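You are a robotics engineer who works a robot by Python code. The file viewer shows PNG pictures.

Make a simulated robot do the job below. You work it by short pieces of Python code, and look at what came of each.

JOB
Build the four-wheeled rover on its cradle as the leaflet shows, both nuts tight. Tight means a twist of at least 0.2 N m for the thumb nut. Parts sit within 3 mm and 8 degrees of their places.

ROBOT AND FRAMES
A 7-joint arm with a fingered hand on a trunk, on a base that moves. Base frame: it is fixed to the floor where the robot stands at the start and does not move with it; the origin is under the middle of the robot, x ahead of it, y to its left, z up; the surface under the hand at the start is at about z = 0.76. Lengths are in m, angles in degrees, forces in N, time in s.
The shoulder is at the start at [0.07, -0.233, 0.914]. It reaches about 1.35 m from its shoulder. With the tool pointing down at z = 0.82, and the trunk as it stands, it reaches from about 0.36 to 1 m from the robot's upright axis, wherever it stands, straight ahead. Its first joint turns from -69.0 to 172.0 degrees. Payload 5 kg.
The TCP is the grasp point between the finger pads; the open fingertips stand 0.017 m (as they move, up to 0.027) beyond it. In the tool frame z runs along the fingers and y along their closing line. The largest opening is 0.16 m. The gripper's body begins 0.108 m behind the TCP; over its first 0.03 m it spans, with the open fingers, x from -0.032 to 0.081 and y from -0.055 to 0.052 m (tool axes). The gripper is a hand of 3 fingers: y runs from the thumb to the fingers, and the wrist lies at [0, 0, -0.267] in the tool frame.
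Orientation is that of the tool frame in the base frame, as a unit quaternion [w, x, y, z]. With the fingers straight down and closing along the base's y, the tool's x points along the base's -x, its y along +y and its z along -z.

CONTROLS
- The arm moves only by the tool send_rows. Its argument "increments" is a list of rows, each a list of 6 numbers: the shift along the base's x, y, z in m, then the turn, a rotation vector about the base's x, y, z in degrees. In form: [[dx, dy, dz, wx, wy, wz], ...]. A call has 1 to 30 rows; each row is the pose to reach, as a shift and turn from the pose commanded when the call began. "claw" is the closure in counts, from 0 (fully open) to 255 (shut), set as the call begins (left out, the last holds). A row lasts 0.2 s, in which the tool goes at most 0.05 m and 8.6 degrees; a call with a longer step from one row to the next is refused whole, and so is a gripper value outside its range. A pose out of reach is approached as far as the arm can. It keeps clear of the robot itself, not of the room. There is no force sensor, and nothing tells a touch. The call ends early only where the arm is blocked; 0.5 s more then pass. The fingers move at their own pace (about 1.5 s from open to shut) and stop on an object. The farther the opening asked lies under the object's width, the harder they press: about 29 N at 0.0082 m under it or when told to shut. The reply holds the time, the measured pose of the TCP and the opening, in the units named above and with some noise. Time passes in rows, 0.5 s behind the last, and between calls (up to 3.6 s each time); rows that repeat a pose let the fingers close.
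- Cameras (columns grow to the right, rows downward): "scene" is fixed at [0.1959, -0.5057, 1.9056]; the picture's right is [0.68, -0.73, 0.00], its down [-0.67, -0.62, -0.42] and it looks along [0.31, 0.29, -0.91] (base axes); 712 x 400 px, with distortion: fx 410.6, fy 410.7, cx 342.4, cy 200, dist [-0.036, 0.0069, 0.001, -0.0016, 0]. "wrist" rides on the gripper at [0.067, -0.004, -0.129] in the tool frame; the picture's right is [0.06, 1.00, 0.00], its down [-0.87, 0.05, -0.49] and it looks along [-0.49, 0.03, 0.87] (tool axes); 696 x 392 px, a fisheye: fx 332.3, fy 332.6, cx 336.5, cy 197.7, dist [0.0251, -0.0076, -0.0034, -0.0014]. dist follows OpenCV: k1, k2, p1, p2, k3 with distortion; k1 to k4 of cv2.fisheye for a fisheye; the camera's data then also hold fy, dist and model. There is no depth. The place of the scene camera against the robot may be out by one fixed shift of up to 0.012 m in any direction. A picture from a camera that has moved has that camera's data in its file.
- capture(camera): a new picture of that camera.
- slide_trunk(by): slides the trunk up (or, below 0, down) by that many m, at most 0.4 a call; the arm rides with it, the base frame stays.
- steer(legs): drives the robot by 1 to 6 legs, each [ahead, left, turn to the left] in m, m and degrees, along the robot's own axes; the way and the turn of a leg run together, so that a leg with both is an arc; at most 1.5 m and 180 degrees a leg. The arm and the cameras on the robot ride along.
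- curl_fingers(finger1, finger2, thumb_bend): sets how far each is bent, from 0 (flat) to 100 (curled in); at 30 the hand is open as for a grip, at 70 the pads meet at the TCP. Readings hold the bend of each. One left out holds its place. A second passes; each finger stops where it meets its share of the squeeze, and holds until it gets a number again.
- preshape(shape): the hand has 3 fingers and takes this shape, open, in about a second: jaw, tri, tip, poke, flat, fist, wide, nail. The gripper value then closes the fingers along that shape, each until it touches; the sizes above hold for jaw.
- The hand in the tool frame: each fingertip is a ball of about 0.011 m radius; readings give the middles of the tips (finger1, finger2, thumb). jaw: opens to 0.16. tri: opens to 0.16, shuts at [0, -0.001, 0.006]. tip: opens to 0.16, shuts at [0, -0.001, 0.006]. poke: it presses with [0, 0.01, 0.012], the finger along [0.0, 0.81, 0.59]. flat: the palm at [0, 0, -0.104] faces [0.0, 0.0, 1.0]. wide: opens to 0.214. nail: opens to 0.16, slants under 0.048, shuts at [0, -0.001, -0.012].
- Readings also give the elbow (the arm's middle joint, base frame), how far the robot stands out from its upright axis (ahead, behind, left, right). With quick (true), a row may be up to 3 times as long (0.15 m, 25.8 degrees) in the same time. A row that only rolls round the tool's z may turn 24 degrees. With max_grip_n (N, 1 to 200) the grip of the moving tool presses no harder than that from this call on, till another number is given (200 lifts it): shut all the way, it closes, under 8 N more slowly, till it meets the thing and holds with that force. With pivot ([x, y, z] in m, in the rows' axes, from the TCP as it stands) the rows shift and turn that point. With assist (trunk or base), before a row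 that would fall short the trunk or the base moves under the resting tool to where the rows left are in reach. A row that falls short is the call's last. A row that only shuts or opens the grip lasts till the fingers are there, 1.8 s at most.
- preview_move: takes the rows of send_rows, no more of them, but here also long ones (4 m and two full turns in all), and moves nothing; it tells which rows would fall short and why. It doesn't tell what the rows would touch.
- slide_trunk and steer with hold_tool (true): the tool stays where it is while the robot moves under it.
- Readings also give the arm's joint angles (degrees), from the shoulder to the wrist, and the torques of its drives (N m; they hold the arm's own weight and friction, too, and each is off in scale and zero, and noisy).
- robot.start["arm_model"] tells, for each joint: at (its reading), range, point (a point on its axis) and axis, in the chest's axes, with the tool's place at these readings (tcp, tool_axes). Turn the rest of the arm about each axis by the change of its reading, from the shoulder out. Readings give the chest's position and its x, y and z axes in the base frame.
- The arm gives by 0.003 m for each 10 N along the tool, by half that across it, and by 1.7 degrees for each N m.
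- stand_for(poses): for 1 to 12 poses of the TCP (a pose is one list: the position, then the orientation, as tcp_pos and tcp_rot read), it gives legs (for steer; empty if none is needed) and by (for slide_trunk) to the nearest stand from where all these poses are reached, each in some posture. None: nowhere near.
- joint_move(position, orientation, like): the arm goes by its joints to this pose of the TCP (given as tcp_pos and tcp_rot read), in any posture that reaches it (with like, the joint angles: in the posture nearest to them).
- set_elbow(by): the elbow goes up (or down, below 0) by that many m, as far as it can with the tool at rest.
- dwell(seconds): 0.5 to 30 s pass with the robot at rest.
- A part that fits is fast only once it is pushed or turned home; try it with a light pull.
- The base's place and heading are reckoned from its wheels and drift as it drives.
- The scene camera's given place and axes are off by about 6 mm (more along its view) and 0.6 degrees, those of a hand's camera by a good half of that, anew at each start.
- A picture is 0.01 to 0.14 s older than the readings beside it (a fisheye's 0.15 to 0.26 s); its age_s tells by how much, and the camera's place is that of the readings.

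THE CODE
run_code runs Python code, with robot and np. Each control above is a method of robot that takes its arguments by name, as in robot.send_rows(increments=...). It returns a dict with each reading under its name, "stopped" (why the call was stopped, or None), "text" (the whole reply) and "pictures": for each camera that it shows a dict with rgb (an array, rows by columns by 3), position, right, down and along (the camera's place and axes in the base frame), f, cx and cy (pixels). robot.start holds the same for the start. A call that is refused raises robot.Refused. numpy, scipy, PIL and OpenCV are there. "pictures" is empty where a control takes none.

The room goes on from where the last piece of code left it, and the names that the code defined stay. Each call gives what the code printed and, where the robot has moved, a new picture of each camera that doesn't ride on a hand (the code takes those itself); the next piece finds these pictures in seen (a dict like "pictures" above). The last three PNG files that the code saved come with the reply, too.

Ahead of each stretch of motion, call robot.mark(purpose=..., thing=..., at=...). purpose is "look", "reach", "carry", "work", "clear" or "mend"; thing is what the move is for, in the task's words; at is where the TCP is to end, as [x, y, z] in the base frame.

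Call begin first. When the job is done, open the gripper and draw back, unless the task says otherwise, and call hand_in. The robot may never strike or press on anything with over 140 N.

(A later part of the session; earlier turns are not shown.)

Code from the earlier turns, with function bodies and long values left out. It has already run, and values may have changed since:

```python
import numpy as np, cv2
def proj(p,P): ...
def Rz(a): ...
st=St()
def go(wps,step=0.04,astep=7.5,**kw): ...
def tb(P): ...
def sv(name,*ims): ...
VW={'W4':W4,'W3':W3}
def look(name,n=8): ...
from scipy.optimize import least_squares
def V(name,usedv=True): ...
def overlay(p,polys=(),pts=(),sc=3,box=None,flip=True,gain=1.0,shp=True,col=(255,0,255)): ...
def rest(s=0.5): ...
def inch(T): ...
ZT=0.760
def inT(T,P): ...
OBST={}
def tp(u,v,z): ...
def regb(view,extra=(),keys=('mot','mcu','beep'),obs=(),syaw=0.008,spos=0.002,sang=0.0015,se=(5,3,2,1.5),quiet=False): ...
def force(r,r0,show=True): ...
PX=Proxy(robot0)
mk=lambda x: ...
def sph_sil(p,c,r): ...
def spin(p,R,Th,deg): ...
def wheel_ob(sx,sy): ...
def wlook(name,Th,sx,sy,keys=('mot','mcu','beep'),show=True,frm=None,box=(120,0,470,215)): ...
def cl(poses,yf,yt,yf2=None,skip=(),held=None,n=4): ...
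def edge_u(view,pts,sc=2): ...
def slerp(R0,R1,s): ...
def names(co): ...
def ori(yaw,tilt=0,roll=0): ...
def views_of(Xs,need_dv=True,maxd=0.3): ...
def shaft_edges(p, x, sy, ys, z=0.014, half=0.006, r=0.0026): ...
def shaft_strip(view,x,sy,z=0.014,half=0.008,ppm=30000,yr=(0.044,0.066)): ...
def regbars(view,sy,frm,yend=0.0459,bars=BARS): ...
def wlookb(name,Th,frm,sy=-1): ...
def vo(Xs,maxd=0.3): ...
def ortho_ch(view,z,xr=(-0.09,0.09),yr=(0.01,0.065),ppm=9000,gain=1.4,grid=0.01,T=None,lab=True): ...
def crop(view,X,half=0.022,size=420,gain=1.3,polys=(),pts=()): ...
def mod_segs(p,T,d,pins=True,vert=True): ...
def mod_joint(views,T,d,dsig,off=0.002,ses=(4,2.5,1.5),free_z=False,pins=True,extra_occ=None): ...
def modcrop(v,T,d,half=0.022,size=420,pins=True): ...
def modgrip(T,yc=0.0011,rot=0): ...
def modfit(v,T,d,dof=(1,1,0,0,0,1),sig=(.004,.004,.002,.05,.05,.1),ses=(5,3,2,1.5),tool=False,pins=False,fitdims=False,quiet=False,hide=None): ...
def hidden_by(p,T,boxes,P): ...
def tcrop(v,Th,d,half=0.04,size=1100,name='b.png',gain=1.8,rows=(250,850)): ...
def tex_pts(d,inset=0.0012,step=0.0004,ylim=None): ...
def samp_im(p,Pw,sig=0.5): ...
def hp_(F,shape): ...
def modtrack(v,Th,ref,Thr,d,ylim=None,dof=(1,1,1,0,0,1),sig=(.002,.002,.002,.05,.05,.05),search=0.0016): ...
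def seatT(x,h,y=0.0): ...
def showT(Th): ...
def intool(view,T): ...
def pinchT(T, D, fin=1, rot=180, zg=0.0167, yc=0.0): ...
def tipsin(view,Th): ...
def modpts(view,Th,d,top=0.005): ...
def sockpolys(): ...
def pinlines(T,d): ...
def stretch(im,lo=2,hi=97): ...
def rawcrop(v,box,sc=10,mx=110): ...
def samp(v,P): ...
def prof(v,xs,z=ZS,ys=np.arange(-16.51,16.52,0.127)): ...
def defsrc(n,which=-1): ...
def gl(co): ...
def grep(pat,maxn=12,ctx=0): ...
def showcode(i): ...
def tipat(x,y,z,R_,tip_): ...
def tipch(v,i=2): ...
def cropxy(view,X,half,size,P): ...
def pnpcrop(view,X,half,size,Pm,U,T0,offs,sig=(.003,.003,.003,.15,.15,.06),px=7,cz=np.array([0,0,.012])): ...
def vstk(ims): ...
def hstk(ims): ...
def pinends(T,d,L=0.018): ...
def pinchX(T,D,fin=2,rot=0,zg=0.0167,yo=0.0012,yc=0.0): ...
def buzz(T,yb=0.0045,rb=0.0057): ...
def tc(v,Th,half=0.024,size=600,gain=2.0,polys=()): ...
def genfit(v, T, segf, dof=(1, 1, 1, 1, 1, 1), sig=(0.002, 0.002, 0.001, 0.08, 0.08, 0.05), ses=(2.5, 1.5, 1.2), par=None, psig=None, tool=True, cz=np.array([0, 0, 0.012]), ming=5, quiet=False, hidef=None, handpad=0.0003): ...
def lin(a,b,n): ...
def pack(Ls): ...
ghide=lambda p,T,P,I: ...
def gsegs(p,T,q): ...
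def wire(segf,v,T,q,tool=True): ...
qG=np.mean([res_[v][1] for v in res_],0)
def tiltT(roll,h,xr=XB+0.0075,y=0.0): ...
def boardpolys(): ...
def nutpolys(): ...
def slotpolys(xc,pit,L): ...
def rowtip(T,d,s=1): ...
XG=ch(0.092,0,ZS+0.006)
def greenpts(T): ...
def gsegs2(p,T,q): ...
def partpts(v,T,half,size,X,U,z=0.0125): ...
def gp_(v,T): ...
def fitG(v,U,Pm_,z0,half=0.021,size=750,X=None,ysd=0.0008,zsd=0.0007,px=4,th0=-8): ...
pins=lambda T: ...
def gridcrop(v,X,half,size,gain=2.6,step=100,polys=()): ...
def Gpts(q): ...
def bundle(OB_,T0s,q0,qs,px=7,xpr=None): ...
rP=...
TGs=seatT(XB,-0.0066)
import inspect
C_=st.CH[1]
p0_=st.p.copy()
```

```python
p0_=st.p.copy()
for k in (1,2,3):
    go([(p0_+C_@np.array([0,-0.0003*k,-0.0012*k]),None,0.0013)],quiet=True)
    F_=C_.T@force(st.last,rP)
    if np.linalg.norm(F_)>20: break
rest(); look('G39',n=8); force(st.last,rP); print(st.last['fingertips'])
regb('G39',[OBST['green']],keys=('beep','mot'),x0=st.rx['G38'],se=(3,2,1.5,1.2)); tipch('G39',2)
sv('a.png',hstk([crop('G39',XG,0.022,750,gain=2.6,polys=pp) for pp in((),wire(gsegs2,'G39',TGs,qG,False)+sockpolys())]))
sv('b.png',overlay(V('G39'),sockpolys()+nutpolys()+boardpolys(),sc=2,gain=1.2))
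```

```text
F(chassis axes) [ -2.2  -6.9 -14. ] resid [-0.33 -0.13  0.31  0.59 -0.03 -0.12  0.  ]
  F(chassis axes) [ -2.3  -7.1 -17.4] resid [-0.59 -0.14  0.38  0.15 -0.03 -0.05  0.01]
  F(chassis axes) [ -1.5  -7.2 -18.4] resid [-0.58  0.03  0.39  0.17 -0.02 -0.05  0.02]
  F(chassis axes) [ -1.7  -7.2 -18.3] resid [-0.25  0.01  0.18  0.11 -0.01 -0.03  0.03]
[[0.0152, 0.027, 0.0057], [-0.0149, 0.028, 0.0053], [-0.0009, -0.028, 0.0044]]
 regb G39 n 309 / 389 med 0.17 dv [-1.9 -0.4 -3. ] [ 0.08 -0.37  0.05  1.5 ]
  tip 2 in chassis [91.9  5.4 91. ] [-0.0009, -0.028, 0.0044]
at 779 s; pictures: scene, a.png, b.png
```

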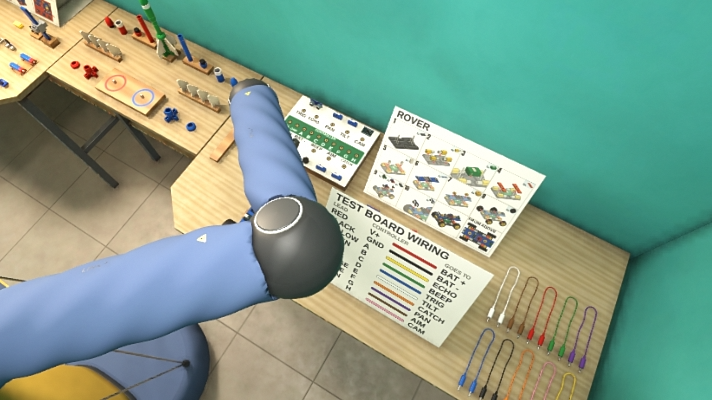

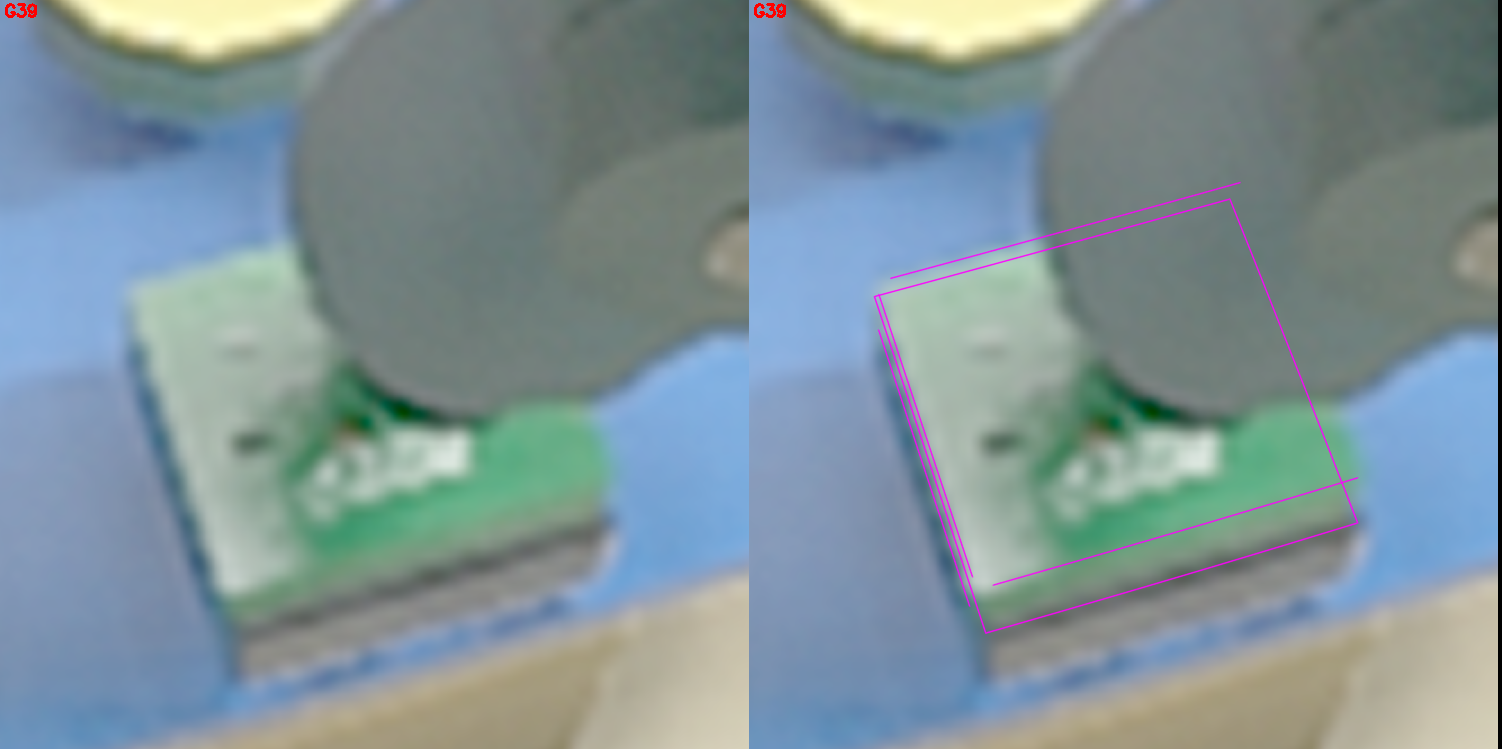

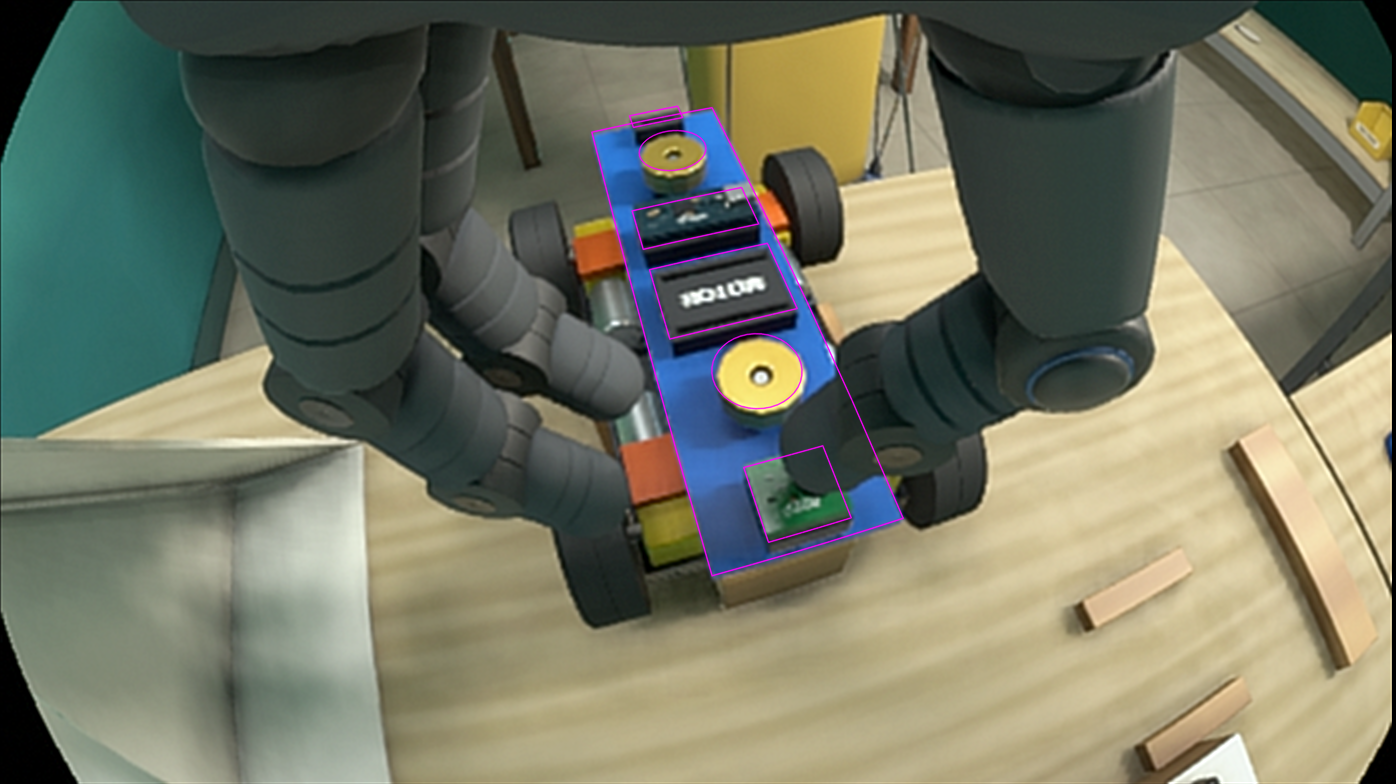

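```python
p0_=st.p.copy()
PX.mark(purpose='clear',thing='green beeper module',at=(p0_+C_@np.array([0,0.008,0.019])).tolist())
go([(p0_+C_@np.array([0,0.003,0.007]),None,0.003),(p0_+C_@np.array([0,0.008,0.019]),None,0.008)],quiet=True)
rest(); look('G40',n=12); force(st.last,rP); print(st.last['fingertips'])
regb('G40',[OBST['green']],keys=('beep','mot'),x0=st.rx['G38'],se=(3,2,1.5,1.2)); tipch('G40',2)
sv('a.png',hstk([crop('G40',XG,0.022,750,gain=2.6,polys=pp) for pp in((),wire(gsegs,'G40',TGs,qG,False)+sockpolys())]))
print(defsrc('pinchT')); print(defsrc('genfit')); print(defsrc('gsegs'))
```

```text
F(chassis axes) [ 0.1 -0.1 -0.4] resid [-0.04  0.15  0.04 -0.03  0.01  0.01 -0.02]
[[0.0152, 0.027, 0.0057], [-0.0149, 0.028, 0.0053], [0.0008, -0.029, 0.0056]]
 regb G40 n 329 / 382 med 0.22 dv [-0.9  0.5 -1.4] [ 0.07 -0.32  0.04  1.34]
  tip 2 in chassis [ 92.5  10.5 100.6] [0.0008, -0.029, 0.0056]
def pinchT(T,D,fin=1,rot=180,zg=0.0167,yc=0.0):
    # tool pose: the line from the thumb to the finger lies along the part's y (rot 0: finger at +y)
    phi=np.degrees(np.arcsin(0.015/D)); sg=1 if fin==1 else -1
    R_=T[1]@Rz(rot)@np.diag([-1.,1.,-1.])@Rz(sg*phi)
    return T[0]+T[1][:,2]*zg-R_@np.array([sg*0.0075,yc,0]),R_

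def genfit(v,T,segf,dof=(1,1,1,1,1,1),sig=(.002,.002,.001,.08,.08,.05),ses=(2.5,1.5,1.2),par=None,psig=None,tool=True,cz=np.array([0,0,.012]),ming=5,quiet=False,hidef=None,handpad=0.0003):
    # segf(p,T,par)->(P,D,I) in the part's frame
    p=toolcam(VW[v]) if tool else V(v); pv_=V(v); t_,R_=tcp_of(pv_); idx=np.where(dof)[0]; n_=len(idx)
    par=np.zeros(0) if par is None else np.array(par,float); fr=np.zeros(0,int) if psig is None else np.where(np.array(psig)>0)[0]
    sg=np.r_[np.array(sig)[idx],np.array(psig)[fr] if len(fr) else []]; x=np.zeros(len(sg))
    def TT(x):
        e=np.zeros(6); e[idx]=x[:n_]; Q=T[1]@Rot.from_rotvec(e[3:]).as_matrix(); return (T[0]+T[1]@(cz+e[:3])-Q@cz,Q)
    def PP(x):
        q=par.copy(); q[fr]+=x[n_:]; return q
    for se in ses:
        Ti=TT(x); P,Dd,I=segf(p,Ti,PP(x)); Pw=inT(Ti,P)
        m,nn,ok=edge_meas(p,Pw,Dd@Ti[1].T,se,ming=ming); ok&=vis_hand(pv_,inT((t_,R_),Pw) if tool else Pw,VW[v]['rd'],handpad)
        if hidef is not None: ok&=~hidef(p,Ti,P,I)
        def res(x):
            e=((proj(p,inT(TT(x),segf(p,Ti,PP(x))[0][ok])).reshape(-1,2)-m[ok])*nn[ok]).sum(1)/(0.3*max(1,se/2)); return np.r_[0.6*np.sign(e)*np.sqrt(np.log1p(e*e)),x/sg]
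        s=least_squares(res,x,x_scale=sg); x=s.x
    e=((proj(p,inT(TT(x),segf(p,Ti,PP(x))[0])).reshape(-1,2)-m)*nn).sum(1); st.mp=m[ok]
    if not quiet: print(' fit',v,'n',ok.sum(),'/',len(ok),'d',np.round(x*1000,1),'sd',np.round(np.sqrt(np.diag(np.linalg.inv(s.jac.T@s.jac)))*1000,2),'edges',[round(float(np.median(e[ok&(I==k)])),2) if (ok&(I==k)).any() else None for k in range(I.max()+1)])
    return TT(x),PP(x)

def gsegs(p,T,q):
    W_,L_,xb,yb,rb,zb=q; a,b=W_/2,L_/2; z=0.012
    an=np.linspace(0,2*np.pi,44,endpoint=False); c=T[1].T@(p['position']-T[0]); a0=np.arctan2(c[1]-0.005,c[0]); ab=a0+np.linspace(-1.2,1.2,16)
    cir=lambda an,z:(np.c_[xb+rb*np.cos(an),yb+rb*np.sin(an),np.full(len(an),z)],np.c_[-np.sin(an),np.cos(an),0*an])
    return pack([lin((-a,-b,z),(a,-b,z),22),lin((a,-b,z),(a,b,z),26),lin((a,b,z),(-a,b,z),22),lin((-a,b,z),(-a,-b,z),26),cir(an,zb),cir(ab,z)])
at 781 s; pictures: scene, a.png
```

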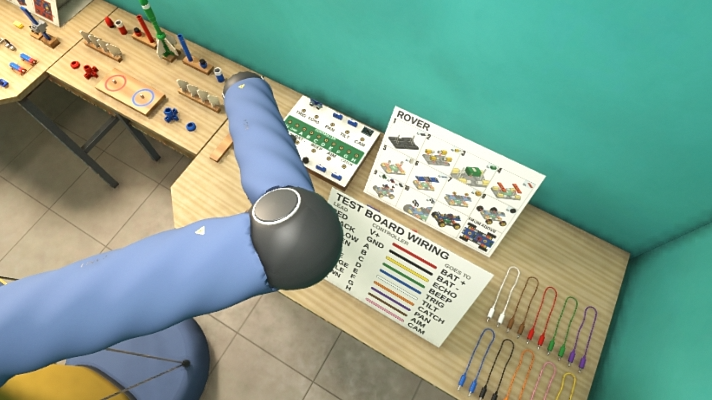

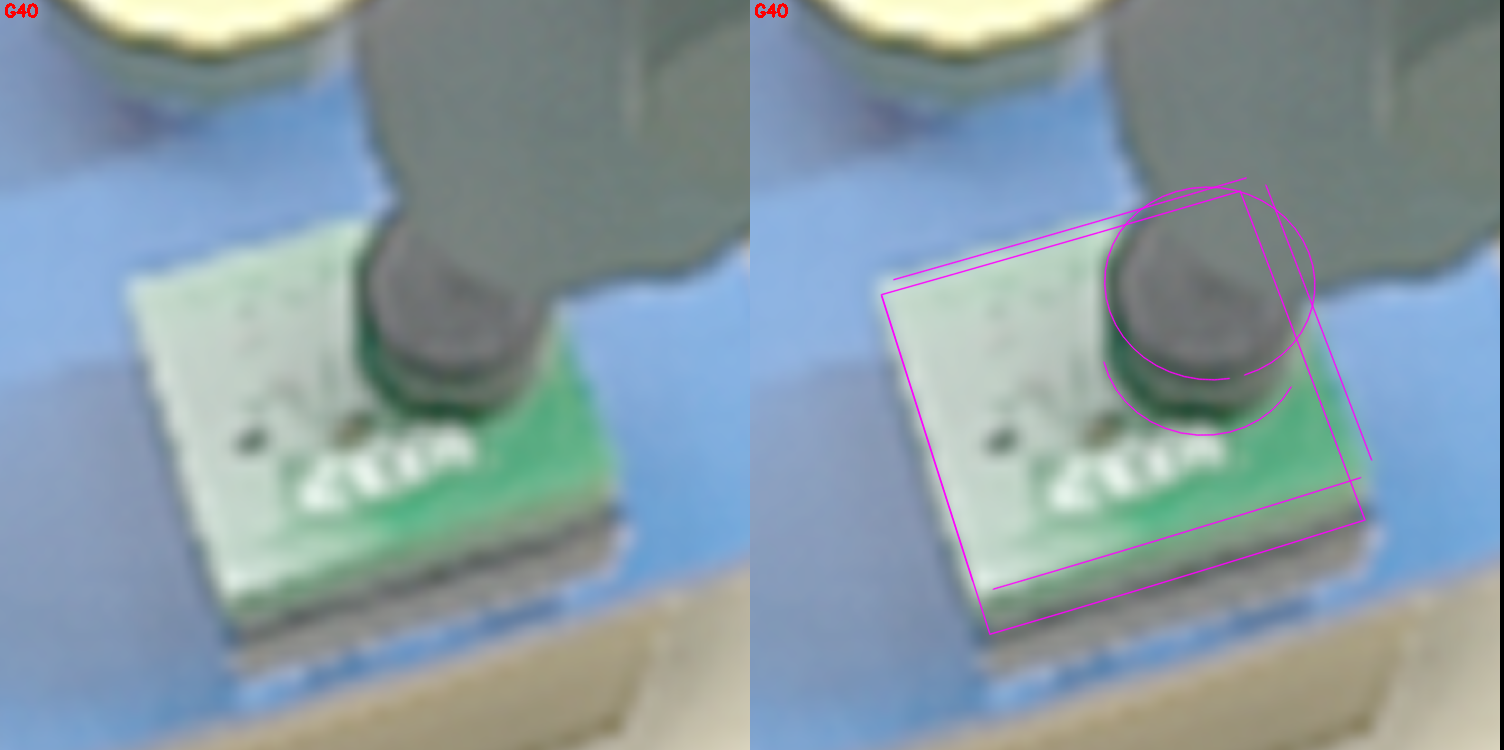

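```python
for v in ('G38','G39','G40'):
    T_,_=genfit(v,TGs,gsegs2,par=qG,tool=False,sig=(.001,.001,.001,.05,.05,.03)); print(v,inch(T_))
T_,_=genfit('G40',TGs,gsegs,par=qG,tool=False,sig=(.001,.001,.001,.05,.05,.03),hidef=ghide); print(inch(T_))
OBST['green']=greenpts(TGs)
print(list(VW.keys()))
XR=tp(0.546,-0.496,ZT+0.012)
try: print(defsrc('views_of')); print(defsrc('seenin'))
except Exception as e: print(e)
ims=[crop(v,XR,0.04,500,gain=1.5) for v in ('L1','D5','D7')]
sv('a.png',hstk(ims))
```

```text
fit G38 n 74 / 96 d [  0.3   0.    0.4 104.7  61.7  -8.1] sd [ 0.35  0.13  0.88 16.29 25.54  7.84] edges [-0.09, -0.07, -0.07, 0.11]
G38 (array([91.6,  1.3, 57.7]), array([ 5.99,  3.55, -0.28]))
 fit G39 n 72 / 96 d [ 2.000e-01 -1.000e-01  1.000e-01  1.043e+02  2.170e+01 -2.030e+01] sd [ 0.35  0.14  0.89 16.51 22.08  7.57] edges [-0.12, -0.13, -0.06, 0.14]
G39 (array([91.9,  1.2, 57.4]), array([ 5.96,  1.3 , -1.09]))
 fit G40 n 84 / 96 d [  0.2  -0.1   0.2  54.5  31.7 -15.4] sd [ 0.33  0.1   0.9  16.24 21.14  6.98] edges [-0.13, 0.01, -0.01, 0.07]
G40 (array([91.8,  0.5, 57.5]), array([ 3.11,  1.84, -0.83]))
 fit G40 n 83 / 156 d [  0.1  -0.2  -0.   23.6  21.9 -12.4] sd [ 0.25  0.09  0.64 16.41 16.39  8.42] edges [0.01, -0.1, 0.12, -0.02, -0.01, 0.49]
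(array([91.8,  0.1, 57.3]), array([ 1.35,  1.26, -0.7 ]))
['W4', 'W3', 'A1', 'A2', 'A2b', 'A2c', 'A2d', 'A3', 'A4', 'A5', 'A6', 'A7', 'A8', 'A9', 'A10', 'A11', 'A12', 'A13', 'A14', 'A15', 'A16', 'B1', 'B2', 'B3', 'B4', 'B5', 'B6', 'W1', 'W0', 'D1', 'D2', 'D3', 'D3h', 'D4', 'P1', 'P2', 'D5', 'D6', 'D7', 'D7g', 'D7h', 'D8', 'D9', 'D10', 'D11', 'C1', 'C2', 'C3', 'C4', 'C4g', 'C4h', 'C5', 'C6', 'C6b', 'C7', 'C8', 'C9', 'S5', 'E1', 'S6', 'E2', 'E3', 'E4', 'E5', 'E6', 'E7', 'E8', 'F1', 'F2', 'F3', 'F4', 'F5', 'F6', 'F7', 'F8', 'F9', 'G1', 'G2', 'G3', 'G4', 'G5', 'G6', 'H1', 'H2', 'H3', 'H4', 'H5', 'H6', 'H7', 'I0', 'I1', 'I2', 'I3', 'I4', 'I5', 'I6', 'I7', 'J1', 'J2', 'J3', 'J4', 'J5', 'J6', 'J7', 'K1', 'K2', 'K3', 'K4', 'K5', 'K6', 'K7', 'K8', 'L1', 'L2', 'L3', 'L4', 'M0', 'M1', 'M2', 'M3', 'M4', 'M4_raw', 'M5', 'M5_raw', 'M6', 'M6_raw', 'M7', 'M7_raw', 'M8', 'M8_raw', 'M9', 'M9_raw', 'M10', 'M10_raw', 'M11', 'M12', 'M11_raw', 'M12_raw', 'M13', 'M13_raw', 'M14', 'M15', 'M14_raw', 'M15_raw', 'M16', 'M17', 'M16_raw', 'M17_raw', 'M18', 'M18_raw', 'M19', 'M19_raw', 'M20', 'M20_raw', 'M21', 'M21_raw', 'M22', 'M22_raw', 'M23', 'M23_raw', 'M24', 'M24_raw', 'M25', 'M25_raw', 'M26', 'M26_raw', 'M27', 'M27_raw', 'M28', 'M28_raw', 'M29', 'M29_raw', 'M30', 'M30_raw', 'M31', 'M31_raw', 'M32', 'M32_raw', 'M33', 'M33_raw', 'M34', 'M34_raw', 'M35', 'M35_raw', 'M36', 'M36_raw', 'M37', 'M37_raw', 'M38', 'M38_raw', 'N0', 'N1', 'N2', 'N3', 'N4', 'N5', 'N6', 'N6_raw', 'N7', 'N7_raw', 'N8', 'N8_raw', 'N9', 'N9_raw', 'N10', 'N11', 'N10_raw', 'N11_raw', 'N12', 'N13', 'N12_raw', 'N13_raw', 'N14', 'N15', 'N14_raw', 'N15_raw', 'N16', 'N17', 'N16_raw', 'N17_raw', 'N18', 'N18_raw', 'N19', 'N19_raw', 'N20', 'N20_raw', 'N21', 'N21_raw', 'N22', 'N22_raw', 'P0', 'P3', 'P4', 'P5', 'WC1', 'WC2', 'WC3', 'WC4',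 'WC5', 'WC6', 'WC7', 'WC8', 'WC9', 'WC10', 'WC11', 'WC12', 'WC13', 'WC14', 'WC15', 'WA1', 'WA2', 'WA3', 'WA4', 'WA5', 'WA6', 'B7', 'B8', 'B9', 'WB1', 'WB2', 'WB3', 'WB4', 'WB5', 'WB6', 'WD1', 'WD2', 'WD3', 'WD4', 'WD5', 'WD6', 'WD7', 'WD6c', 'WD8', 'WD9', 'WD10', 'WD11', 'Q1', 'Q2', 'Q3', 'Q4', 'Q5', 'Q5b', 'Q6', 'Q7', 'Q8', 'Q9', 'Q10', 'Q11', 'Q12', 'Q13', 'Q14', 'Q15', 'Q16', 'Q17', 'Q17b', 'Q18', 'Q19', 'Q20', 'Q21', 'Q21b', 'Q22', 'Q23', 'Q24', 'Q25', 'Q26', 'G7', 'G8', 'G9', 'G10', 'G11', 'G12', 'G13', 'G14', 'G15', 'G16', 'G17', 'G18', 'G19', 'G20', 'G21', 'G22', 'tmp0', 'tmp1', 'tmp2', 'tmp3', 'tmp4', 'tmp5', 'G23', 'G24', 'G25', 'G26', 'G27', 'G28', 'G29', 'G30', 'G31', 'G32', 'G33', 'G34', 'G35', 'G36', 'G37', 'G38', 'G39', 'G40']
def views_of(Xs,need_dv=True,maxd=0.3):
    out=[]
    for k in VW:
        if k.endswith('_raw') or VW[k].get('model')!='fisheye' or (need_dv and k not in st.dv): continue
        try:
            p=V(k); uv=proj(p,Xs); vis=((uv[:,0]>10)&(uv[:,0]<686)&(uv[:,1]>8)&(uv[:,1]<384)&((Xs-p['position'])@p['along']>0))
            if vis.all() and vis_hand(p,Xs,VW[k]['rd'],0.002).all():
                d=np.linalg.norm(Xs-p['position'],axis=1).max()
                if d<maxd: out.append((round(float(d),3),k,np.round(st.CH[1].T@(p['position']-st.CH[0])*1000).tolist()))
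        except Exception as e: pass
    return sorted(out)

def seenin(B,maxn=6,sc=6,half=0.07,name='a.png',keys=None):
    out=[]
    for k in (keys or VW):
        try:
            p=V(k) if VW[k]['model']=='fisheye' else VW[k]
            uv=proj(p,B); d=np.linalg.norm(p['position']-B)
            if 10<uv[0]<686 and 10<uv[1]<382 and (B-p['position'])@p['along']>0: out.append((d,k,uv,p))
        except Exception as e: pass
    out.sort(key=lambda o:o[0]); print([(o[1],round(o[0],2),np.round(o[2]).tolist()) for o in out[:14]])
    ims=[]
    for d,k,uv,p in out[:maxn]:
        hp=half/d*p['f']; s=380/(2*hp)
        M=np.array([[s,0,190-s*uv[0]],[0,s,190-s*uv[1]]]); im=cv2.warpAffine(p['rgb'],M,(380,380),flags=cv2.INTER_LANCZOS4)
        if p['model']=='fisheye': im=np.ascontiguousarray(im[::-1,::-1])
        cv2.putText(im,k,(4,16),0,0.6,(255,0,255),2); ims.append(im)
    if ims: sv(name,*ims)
at 781 s; pictures: a.png
```

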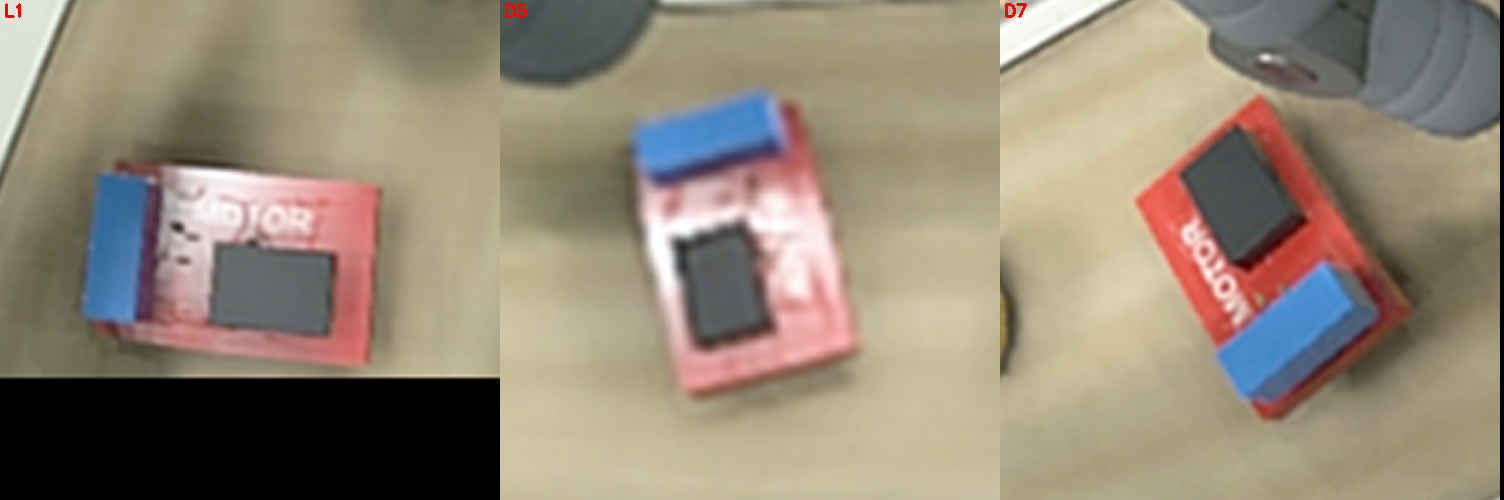

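```python
vs=views_of(XR[None],need_dv=False,maxd=0.45); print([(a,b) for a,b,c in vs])
print(defsrc('gridcrop')); print(defsrc('bundle'))
ims=[crop(b,XR,0.04,370,gain=1.5) for a,b,c in vs[:12]]
sv('a.png',vstk([hstk(ims[i:i+4]) for i in range(0,len(ims),4)]))
```

```text
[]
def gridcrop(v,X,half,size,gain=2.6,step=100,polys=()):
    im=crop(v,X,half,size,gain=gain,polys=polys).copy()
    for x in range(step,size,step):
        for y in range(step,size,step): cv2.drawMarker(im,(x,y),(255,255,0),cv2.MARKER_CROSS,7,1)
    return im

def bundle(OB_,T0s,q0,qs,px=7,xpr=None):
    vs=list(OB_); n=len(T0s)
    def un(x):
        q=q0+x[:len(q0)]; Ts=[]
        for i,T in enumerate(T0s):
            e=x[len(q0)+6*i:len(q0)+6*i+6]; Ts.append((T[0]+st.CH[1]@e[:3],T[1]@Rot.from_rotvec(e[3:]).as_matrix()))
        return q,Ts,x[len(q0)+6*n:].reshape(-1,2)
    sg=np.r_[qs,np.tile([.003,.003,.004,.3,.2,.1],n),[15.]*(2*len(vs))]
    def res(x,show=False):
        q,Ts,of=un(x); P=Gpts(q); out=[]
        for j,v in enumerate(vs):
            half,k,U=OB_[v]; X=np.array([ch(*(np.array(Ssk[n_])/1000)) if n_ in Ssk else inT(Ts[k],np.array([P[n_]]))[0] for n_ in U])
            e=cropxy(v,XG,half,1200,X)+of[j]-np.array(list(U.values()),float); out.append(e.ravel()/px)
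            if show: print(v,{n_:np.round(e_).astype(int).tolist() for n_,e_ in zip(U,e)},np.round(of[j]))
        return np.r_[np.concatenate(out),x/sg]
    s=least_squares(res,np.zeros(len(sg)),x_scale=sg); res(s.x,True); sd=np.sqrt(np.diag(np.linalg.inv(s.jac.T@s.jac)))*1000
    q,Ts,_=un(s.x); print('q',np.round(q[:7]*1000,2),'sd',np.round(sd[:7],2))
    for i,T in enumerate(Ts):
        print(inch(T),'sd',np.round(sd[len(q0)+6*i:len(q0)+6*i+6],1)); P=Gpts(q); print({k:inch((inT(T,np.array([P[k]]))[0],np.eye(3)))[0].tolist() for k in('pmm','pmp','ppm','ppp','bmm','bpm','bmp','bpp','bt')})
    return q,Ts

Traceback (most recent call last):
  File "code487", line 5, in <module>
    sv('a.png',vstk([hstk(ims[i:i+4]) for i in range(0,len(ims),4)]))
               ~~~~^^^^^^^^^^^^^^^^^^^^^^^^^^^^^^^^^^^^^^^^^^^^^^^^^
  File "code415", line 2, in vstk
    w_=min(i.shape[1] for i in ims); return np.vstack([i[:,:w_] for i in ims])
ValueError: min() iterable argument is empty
at 781 s; pictures: none, as the robot has not moved
```

```python
def views2(X,maxd=0.4):
    out=[]
    for k in VW:
        if k.endswith('_raw') or k.startswith('tmp') or VW[k].get('model')!='fisheye': continue
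        try:
            p=V(k); uv=np.array(proj(p,X)).reshape(2); d=np.linalg.norm(X-p['position'])
            if 10<uv[0]<686 and 8<uv[1]<384 and (X-p['position'])@p['along']>0 and d<maxd: out.append((round(float(d),3),k))
        except Exception as e: pass
    return sorted(out)
vs=views2(XR); print(vs)
ims=[crop(b,XR,0.04,370,gain=1.5) for a,b in vs[:16]]
sv('a.png',vstk([hstk(ims[i:i+4]) for i in range(0,len(ims)-3,4)]))
XS=tp(0.556,-0.362,ZT+0.035); vs2=views2(XS); print(vs2)
ims=[crop(b,XS,0.045,370,gain=1.5) for a,b in vs2[:16]]
sv('b.png',vstk([hstk(ims[i:i+4]) for i in range(0,len(ims)-3,4)]))
```

```text
[(0.148, 'L2'), (0.176, 'D7'), (0.176, 'D7g'), (0.177, 'L3'), (0.181, 'L1'), (0.196, 'D3'), (0.201, 'D6'), (0.205, 'D7h'), (0.205, 'D8'), (0.22, 'D2'), (0.229, 'D1'), (0.234, 'D3h'), (0.31, 'D5'), (0.358, 'W1'), (0.376, 'H2'), (0.385, 'H3'), (0.389, 'B2'), (0.39, 'H1')]
[(0.181, 'L2'), (0.201, 'L3'), (0.203, 'L1'), (0.254, 'A2c'), (0.255, 'A2b'), (0.255, 'A2d'), (0.267, 'D6'), (0.268, 'D7h'), (0.268, 'D8'), (0.277, 'B2'), (0.283, 'D5'), (0.295, 'B1'), (0.301, 'B3'), (0.304, 'D3h'), (0.305, 'D1'), (0.307, 'F8'), (0.308, 'F5'), (0.308, 'F7'), (0.316, 'F9'), (0.331, 'F6'), (0.335, 'WB2'), (0.341, 'WB3'), (0.342, 'Q10'), (0.343, 'A8'), (0.343, 'Q9'), (0.344, 'Q11'), (0.344, 'Q12'), (0.344, 'Q13'), (0.344, 'WB1'), (0.344, 'WB4'), (0.347, 'WB6'), (0.35, 'WB5'), (0.356, 'Q14'), (0.368, 'M28'), (0.368, 'M29'), (0.369, 'W1'), (0.374, 'C7'), (0.374, 'C8'), (0.374, 'C9'), (0.375, 'C6'), (0.375, 'C6b'), (0.378, 'C5'), (0.381, 'M6'), (0.387, 'M30'), (0.389, 'M14'), (0.391, 'M19'), (0.391, 'WD9'), (0.392, 'WD11'), (0.393, 'M21'), (0.394, 'WD10'), (0.394, 'WD6c'), (0.395, 'WD6'), (0.396, 'WD7'), (0.397, 'M15'), (0.399, 'M13'), (0.399, 'WD8')]
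at 781 s; pictures: a.png, b.png
```

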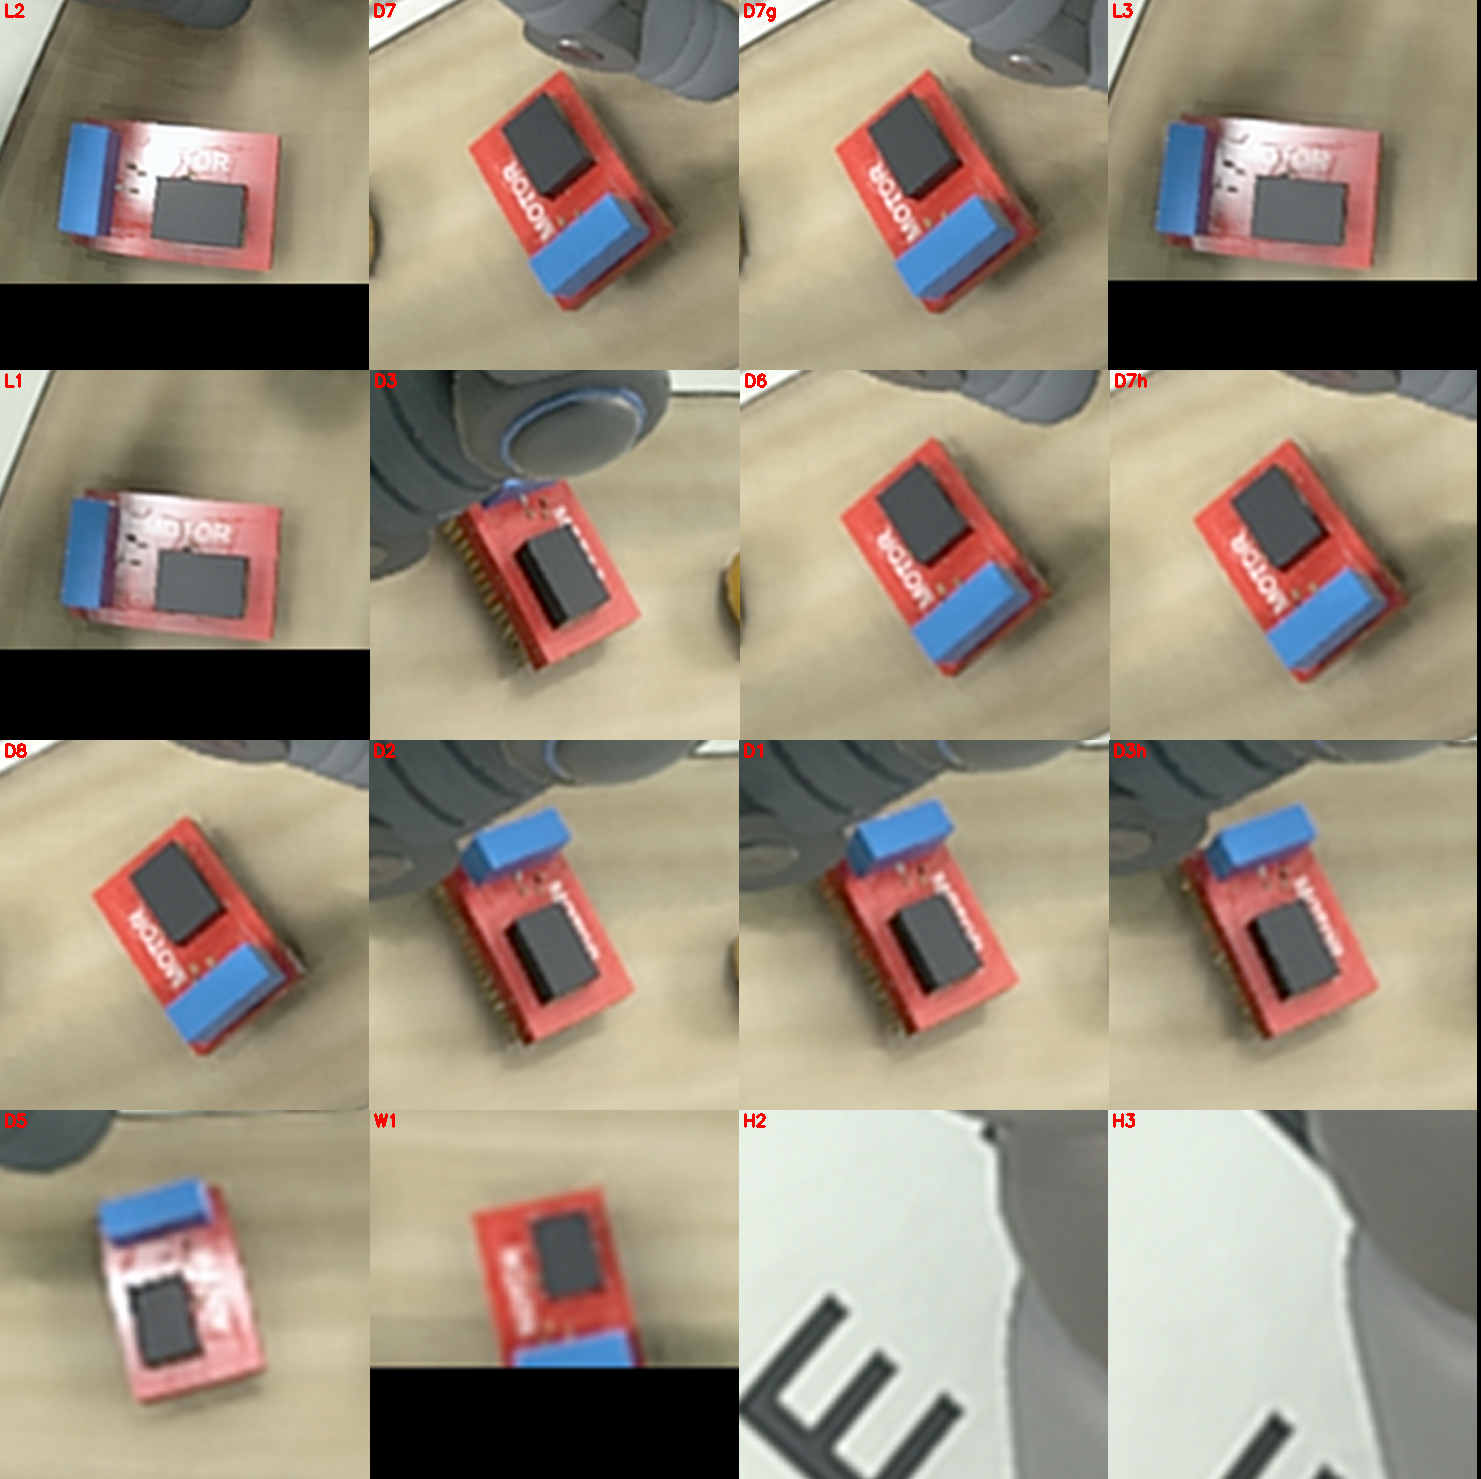

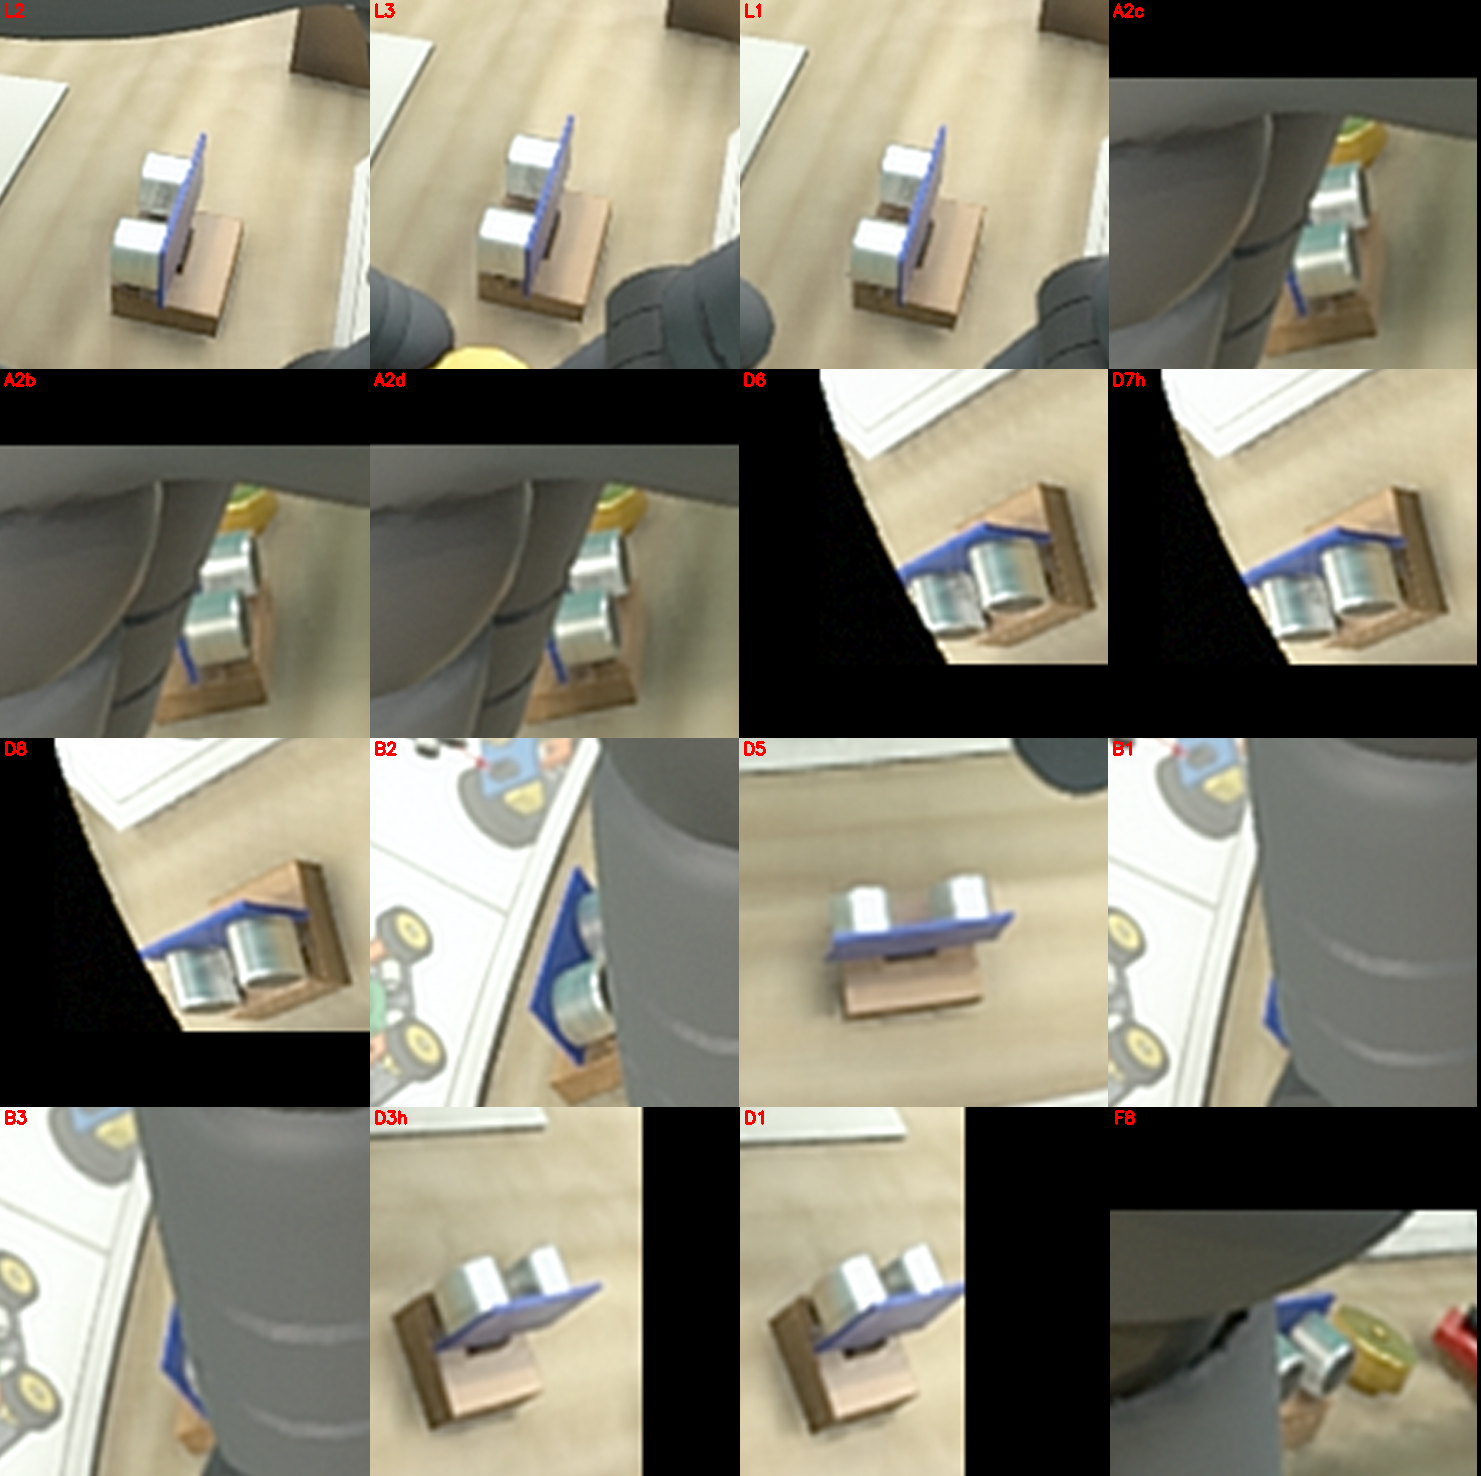

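```python
print(defsrc('cropxy')); print(defsrc('lin')); print(defsrc('pack')); print(defsrc('wire')); print(defsrc('edge_meas')); print(defsrc('V'))
# q: W,L,zs, tx(half width),ty0,ty1,tz, hx0,hx1,hy0,hy1,hz, txc
def Rpts(q):
    W_,L_,zs,tw,ty0,ty1,tz,hx0,hx1,hy0,hy1,hz,txc=q[:13]; P={}
    for a,sa in(('m',-1),('p',1)):
        for b,sb in(('m',-1),('p',1)):
            P['s'+a+b]=(sa*W_/2,sb*L_/2,zs)
            P['t'+a+b]=(txc+sa*tw,ty0 if sb<0 else ty1,tz)
            P['h'+a+b]=(hx0 if sa<0 else hx1,hy0 if sb<0 else hy1,hz)
    return P
OBR={'L2':dict(spm=(280,135),smm=(272,270),spp=(85,120),tpp=(70,124),tpm=(109,126),tmm=(98,235),tmp=(60,233),hpp=(156,178),hpm=(247,183),hmm=(243,247),hmp=(151,241)),
'D7':dict(smm=(191,71),spm=(101,149),spp=(196,310),smp=(304,226),tpm=(161,265),tmm=(242,194),tmp=(261,224),tpp=(179,295),hmm=(173,95),hpm=(132,130),hpp=(173,196),hmp=(215,160)),
'D2':dict(spm=(264,248),smm=(164,297),tmp=(100,98),tpp=(186,67),tpm=(201,91),tmm=(115,124),hmp=(149,179),hpp=(191,161),hpm=(230,234),hmm=(186,255))}
qR0=np.array([31,43,12,11.5,12,20,21,-9,3,-16,2,19,0])/1000
Ru=np.c_[tp(1,0,0)-tp(0,0,0),tp(0,1,0)-tp(0,0,0),[0,0,1]]
def TRof(x): return (tp(0.546+x[0],-0.496+x[1],ZT),Ru@Rz(104+np.degrees(x[2])))
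def resR(x,show=False):
    q=qR0+x[3:16]; T=TRof(x); P=Rpts(q); out=[]
    for j,(v,U) in enumerate(OBR.items()):
        X=inT(T,np.array([P[n] for n in U]))-x[16+3*j:19+3*j]
        e=cropxy(v,XR,0.04,370,X)-np.array(list(U.values()),float); out.append(e.ravel()/1.5)
        if show: print(v,np.round(e).astype(int).tolist(),np.round(x[16+3*j:19+3*j]*1000,1))
    return np.r_[np.concatenate(out),x/sgR]
sgR=np.r_[.01,.01,.2,.003,.003,.0005,[.004]*9,.001,[.002]*9]
s=least_squares(resR,np.zeros(25),x_scale=sgR); resR(s.x,True)
qR=qR0+s.x[3:16]; TR0=TRof(s.x); print(np.round(qR*1000,1),np.round(np.sqrt(np.diag(np.linalg.inv(s.jac.T@s.jac)))[:16]*1000,1)); print(tb(TR0[0]),104+np.degrees(s.x[2]))
```

```text
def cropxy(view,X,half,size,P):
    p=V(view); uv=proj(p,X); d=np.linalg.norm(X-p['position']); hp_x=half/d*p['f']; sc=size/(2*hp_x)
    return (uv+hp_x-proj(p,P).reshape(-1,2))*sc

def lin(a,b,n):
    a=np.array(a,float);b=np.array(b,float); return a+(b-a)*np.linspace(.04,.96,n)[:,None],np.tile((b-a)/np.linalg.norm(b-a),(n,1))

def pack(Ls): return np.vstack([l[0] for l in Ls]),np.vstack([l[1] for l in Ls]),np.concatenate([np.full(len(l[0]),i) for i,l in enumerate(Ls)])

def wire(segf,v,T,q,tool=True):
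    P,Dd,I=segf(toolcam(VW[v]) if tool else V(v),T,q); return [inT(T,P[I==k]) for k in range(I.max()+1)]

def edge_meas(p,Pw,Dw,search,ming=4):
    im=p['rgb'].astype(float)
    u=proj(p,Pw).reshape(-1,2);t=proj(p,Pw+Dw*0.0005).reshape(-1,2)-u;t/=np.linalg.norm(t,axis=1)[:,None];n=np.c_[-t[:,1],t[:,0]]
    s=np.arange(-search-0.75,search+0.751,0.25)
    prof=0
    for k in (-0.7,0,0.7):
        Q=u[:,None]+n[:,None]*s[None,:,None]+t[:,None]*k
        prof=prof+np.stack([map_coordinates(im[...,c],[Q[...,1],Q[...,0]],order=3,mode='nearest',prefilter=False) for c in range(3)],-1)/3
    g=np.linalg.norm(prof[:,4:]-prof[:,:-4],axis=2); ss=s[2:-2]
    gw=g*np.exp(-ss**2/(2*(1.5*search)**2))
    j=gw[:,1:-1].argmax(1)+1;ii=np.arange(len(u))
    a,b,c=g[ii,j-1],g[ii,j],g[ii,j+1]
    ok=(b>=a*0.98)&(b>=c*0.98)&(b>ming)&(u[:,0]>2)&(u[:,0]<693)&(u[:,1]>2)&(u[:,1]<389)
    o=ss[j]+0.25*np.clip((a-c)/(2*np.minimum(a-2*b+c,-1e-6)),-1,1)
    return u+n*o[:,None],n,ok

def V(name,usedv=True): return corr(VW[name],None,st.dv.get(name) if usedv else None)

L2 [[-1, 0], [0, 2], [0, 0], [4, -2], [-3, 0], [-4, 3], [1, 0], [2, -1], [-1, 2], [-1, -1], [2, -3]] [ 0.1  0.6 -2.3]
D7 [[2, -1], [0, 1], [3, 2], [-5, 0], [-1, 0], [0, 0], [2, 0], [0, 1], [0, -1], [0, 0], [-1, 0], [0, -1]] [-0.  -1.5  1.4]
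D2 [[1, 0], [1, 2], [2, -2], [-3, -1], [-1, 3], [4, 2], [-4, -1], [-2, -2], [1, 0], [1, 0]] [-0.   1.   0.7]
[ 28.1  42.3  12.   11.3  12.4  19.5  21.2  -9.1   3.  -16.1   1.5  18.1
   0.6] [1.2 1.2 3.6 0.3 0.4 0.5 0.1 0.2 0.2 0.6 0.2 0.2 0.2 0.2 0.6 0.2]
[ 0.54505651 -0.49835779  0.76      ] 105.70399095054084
at 781 s; pictures: none, as the robot has not moved
```

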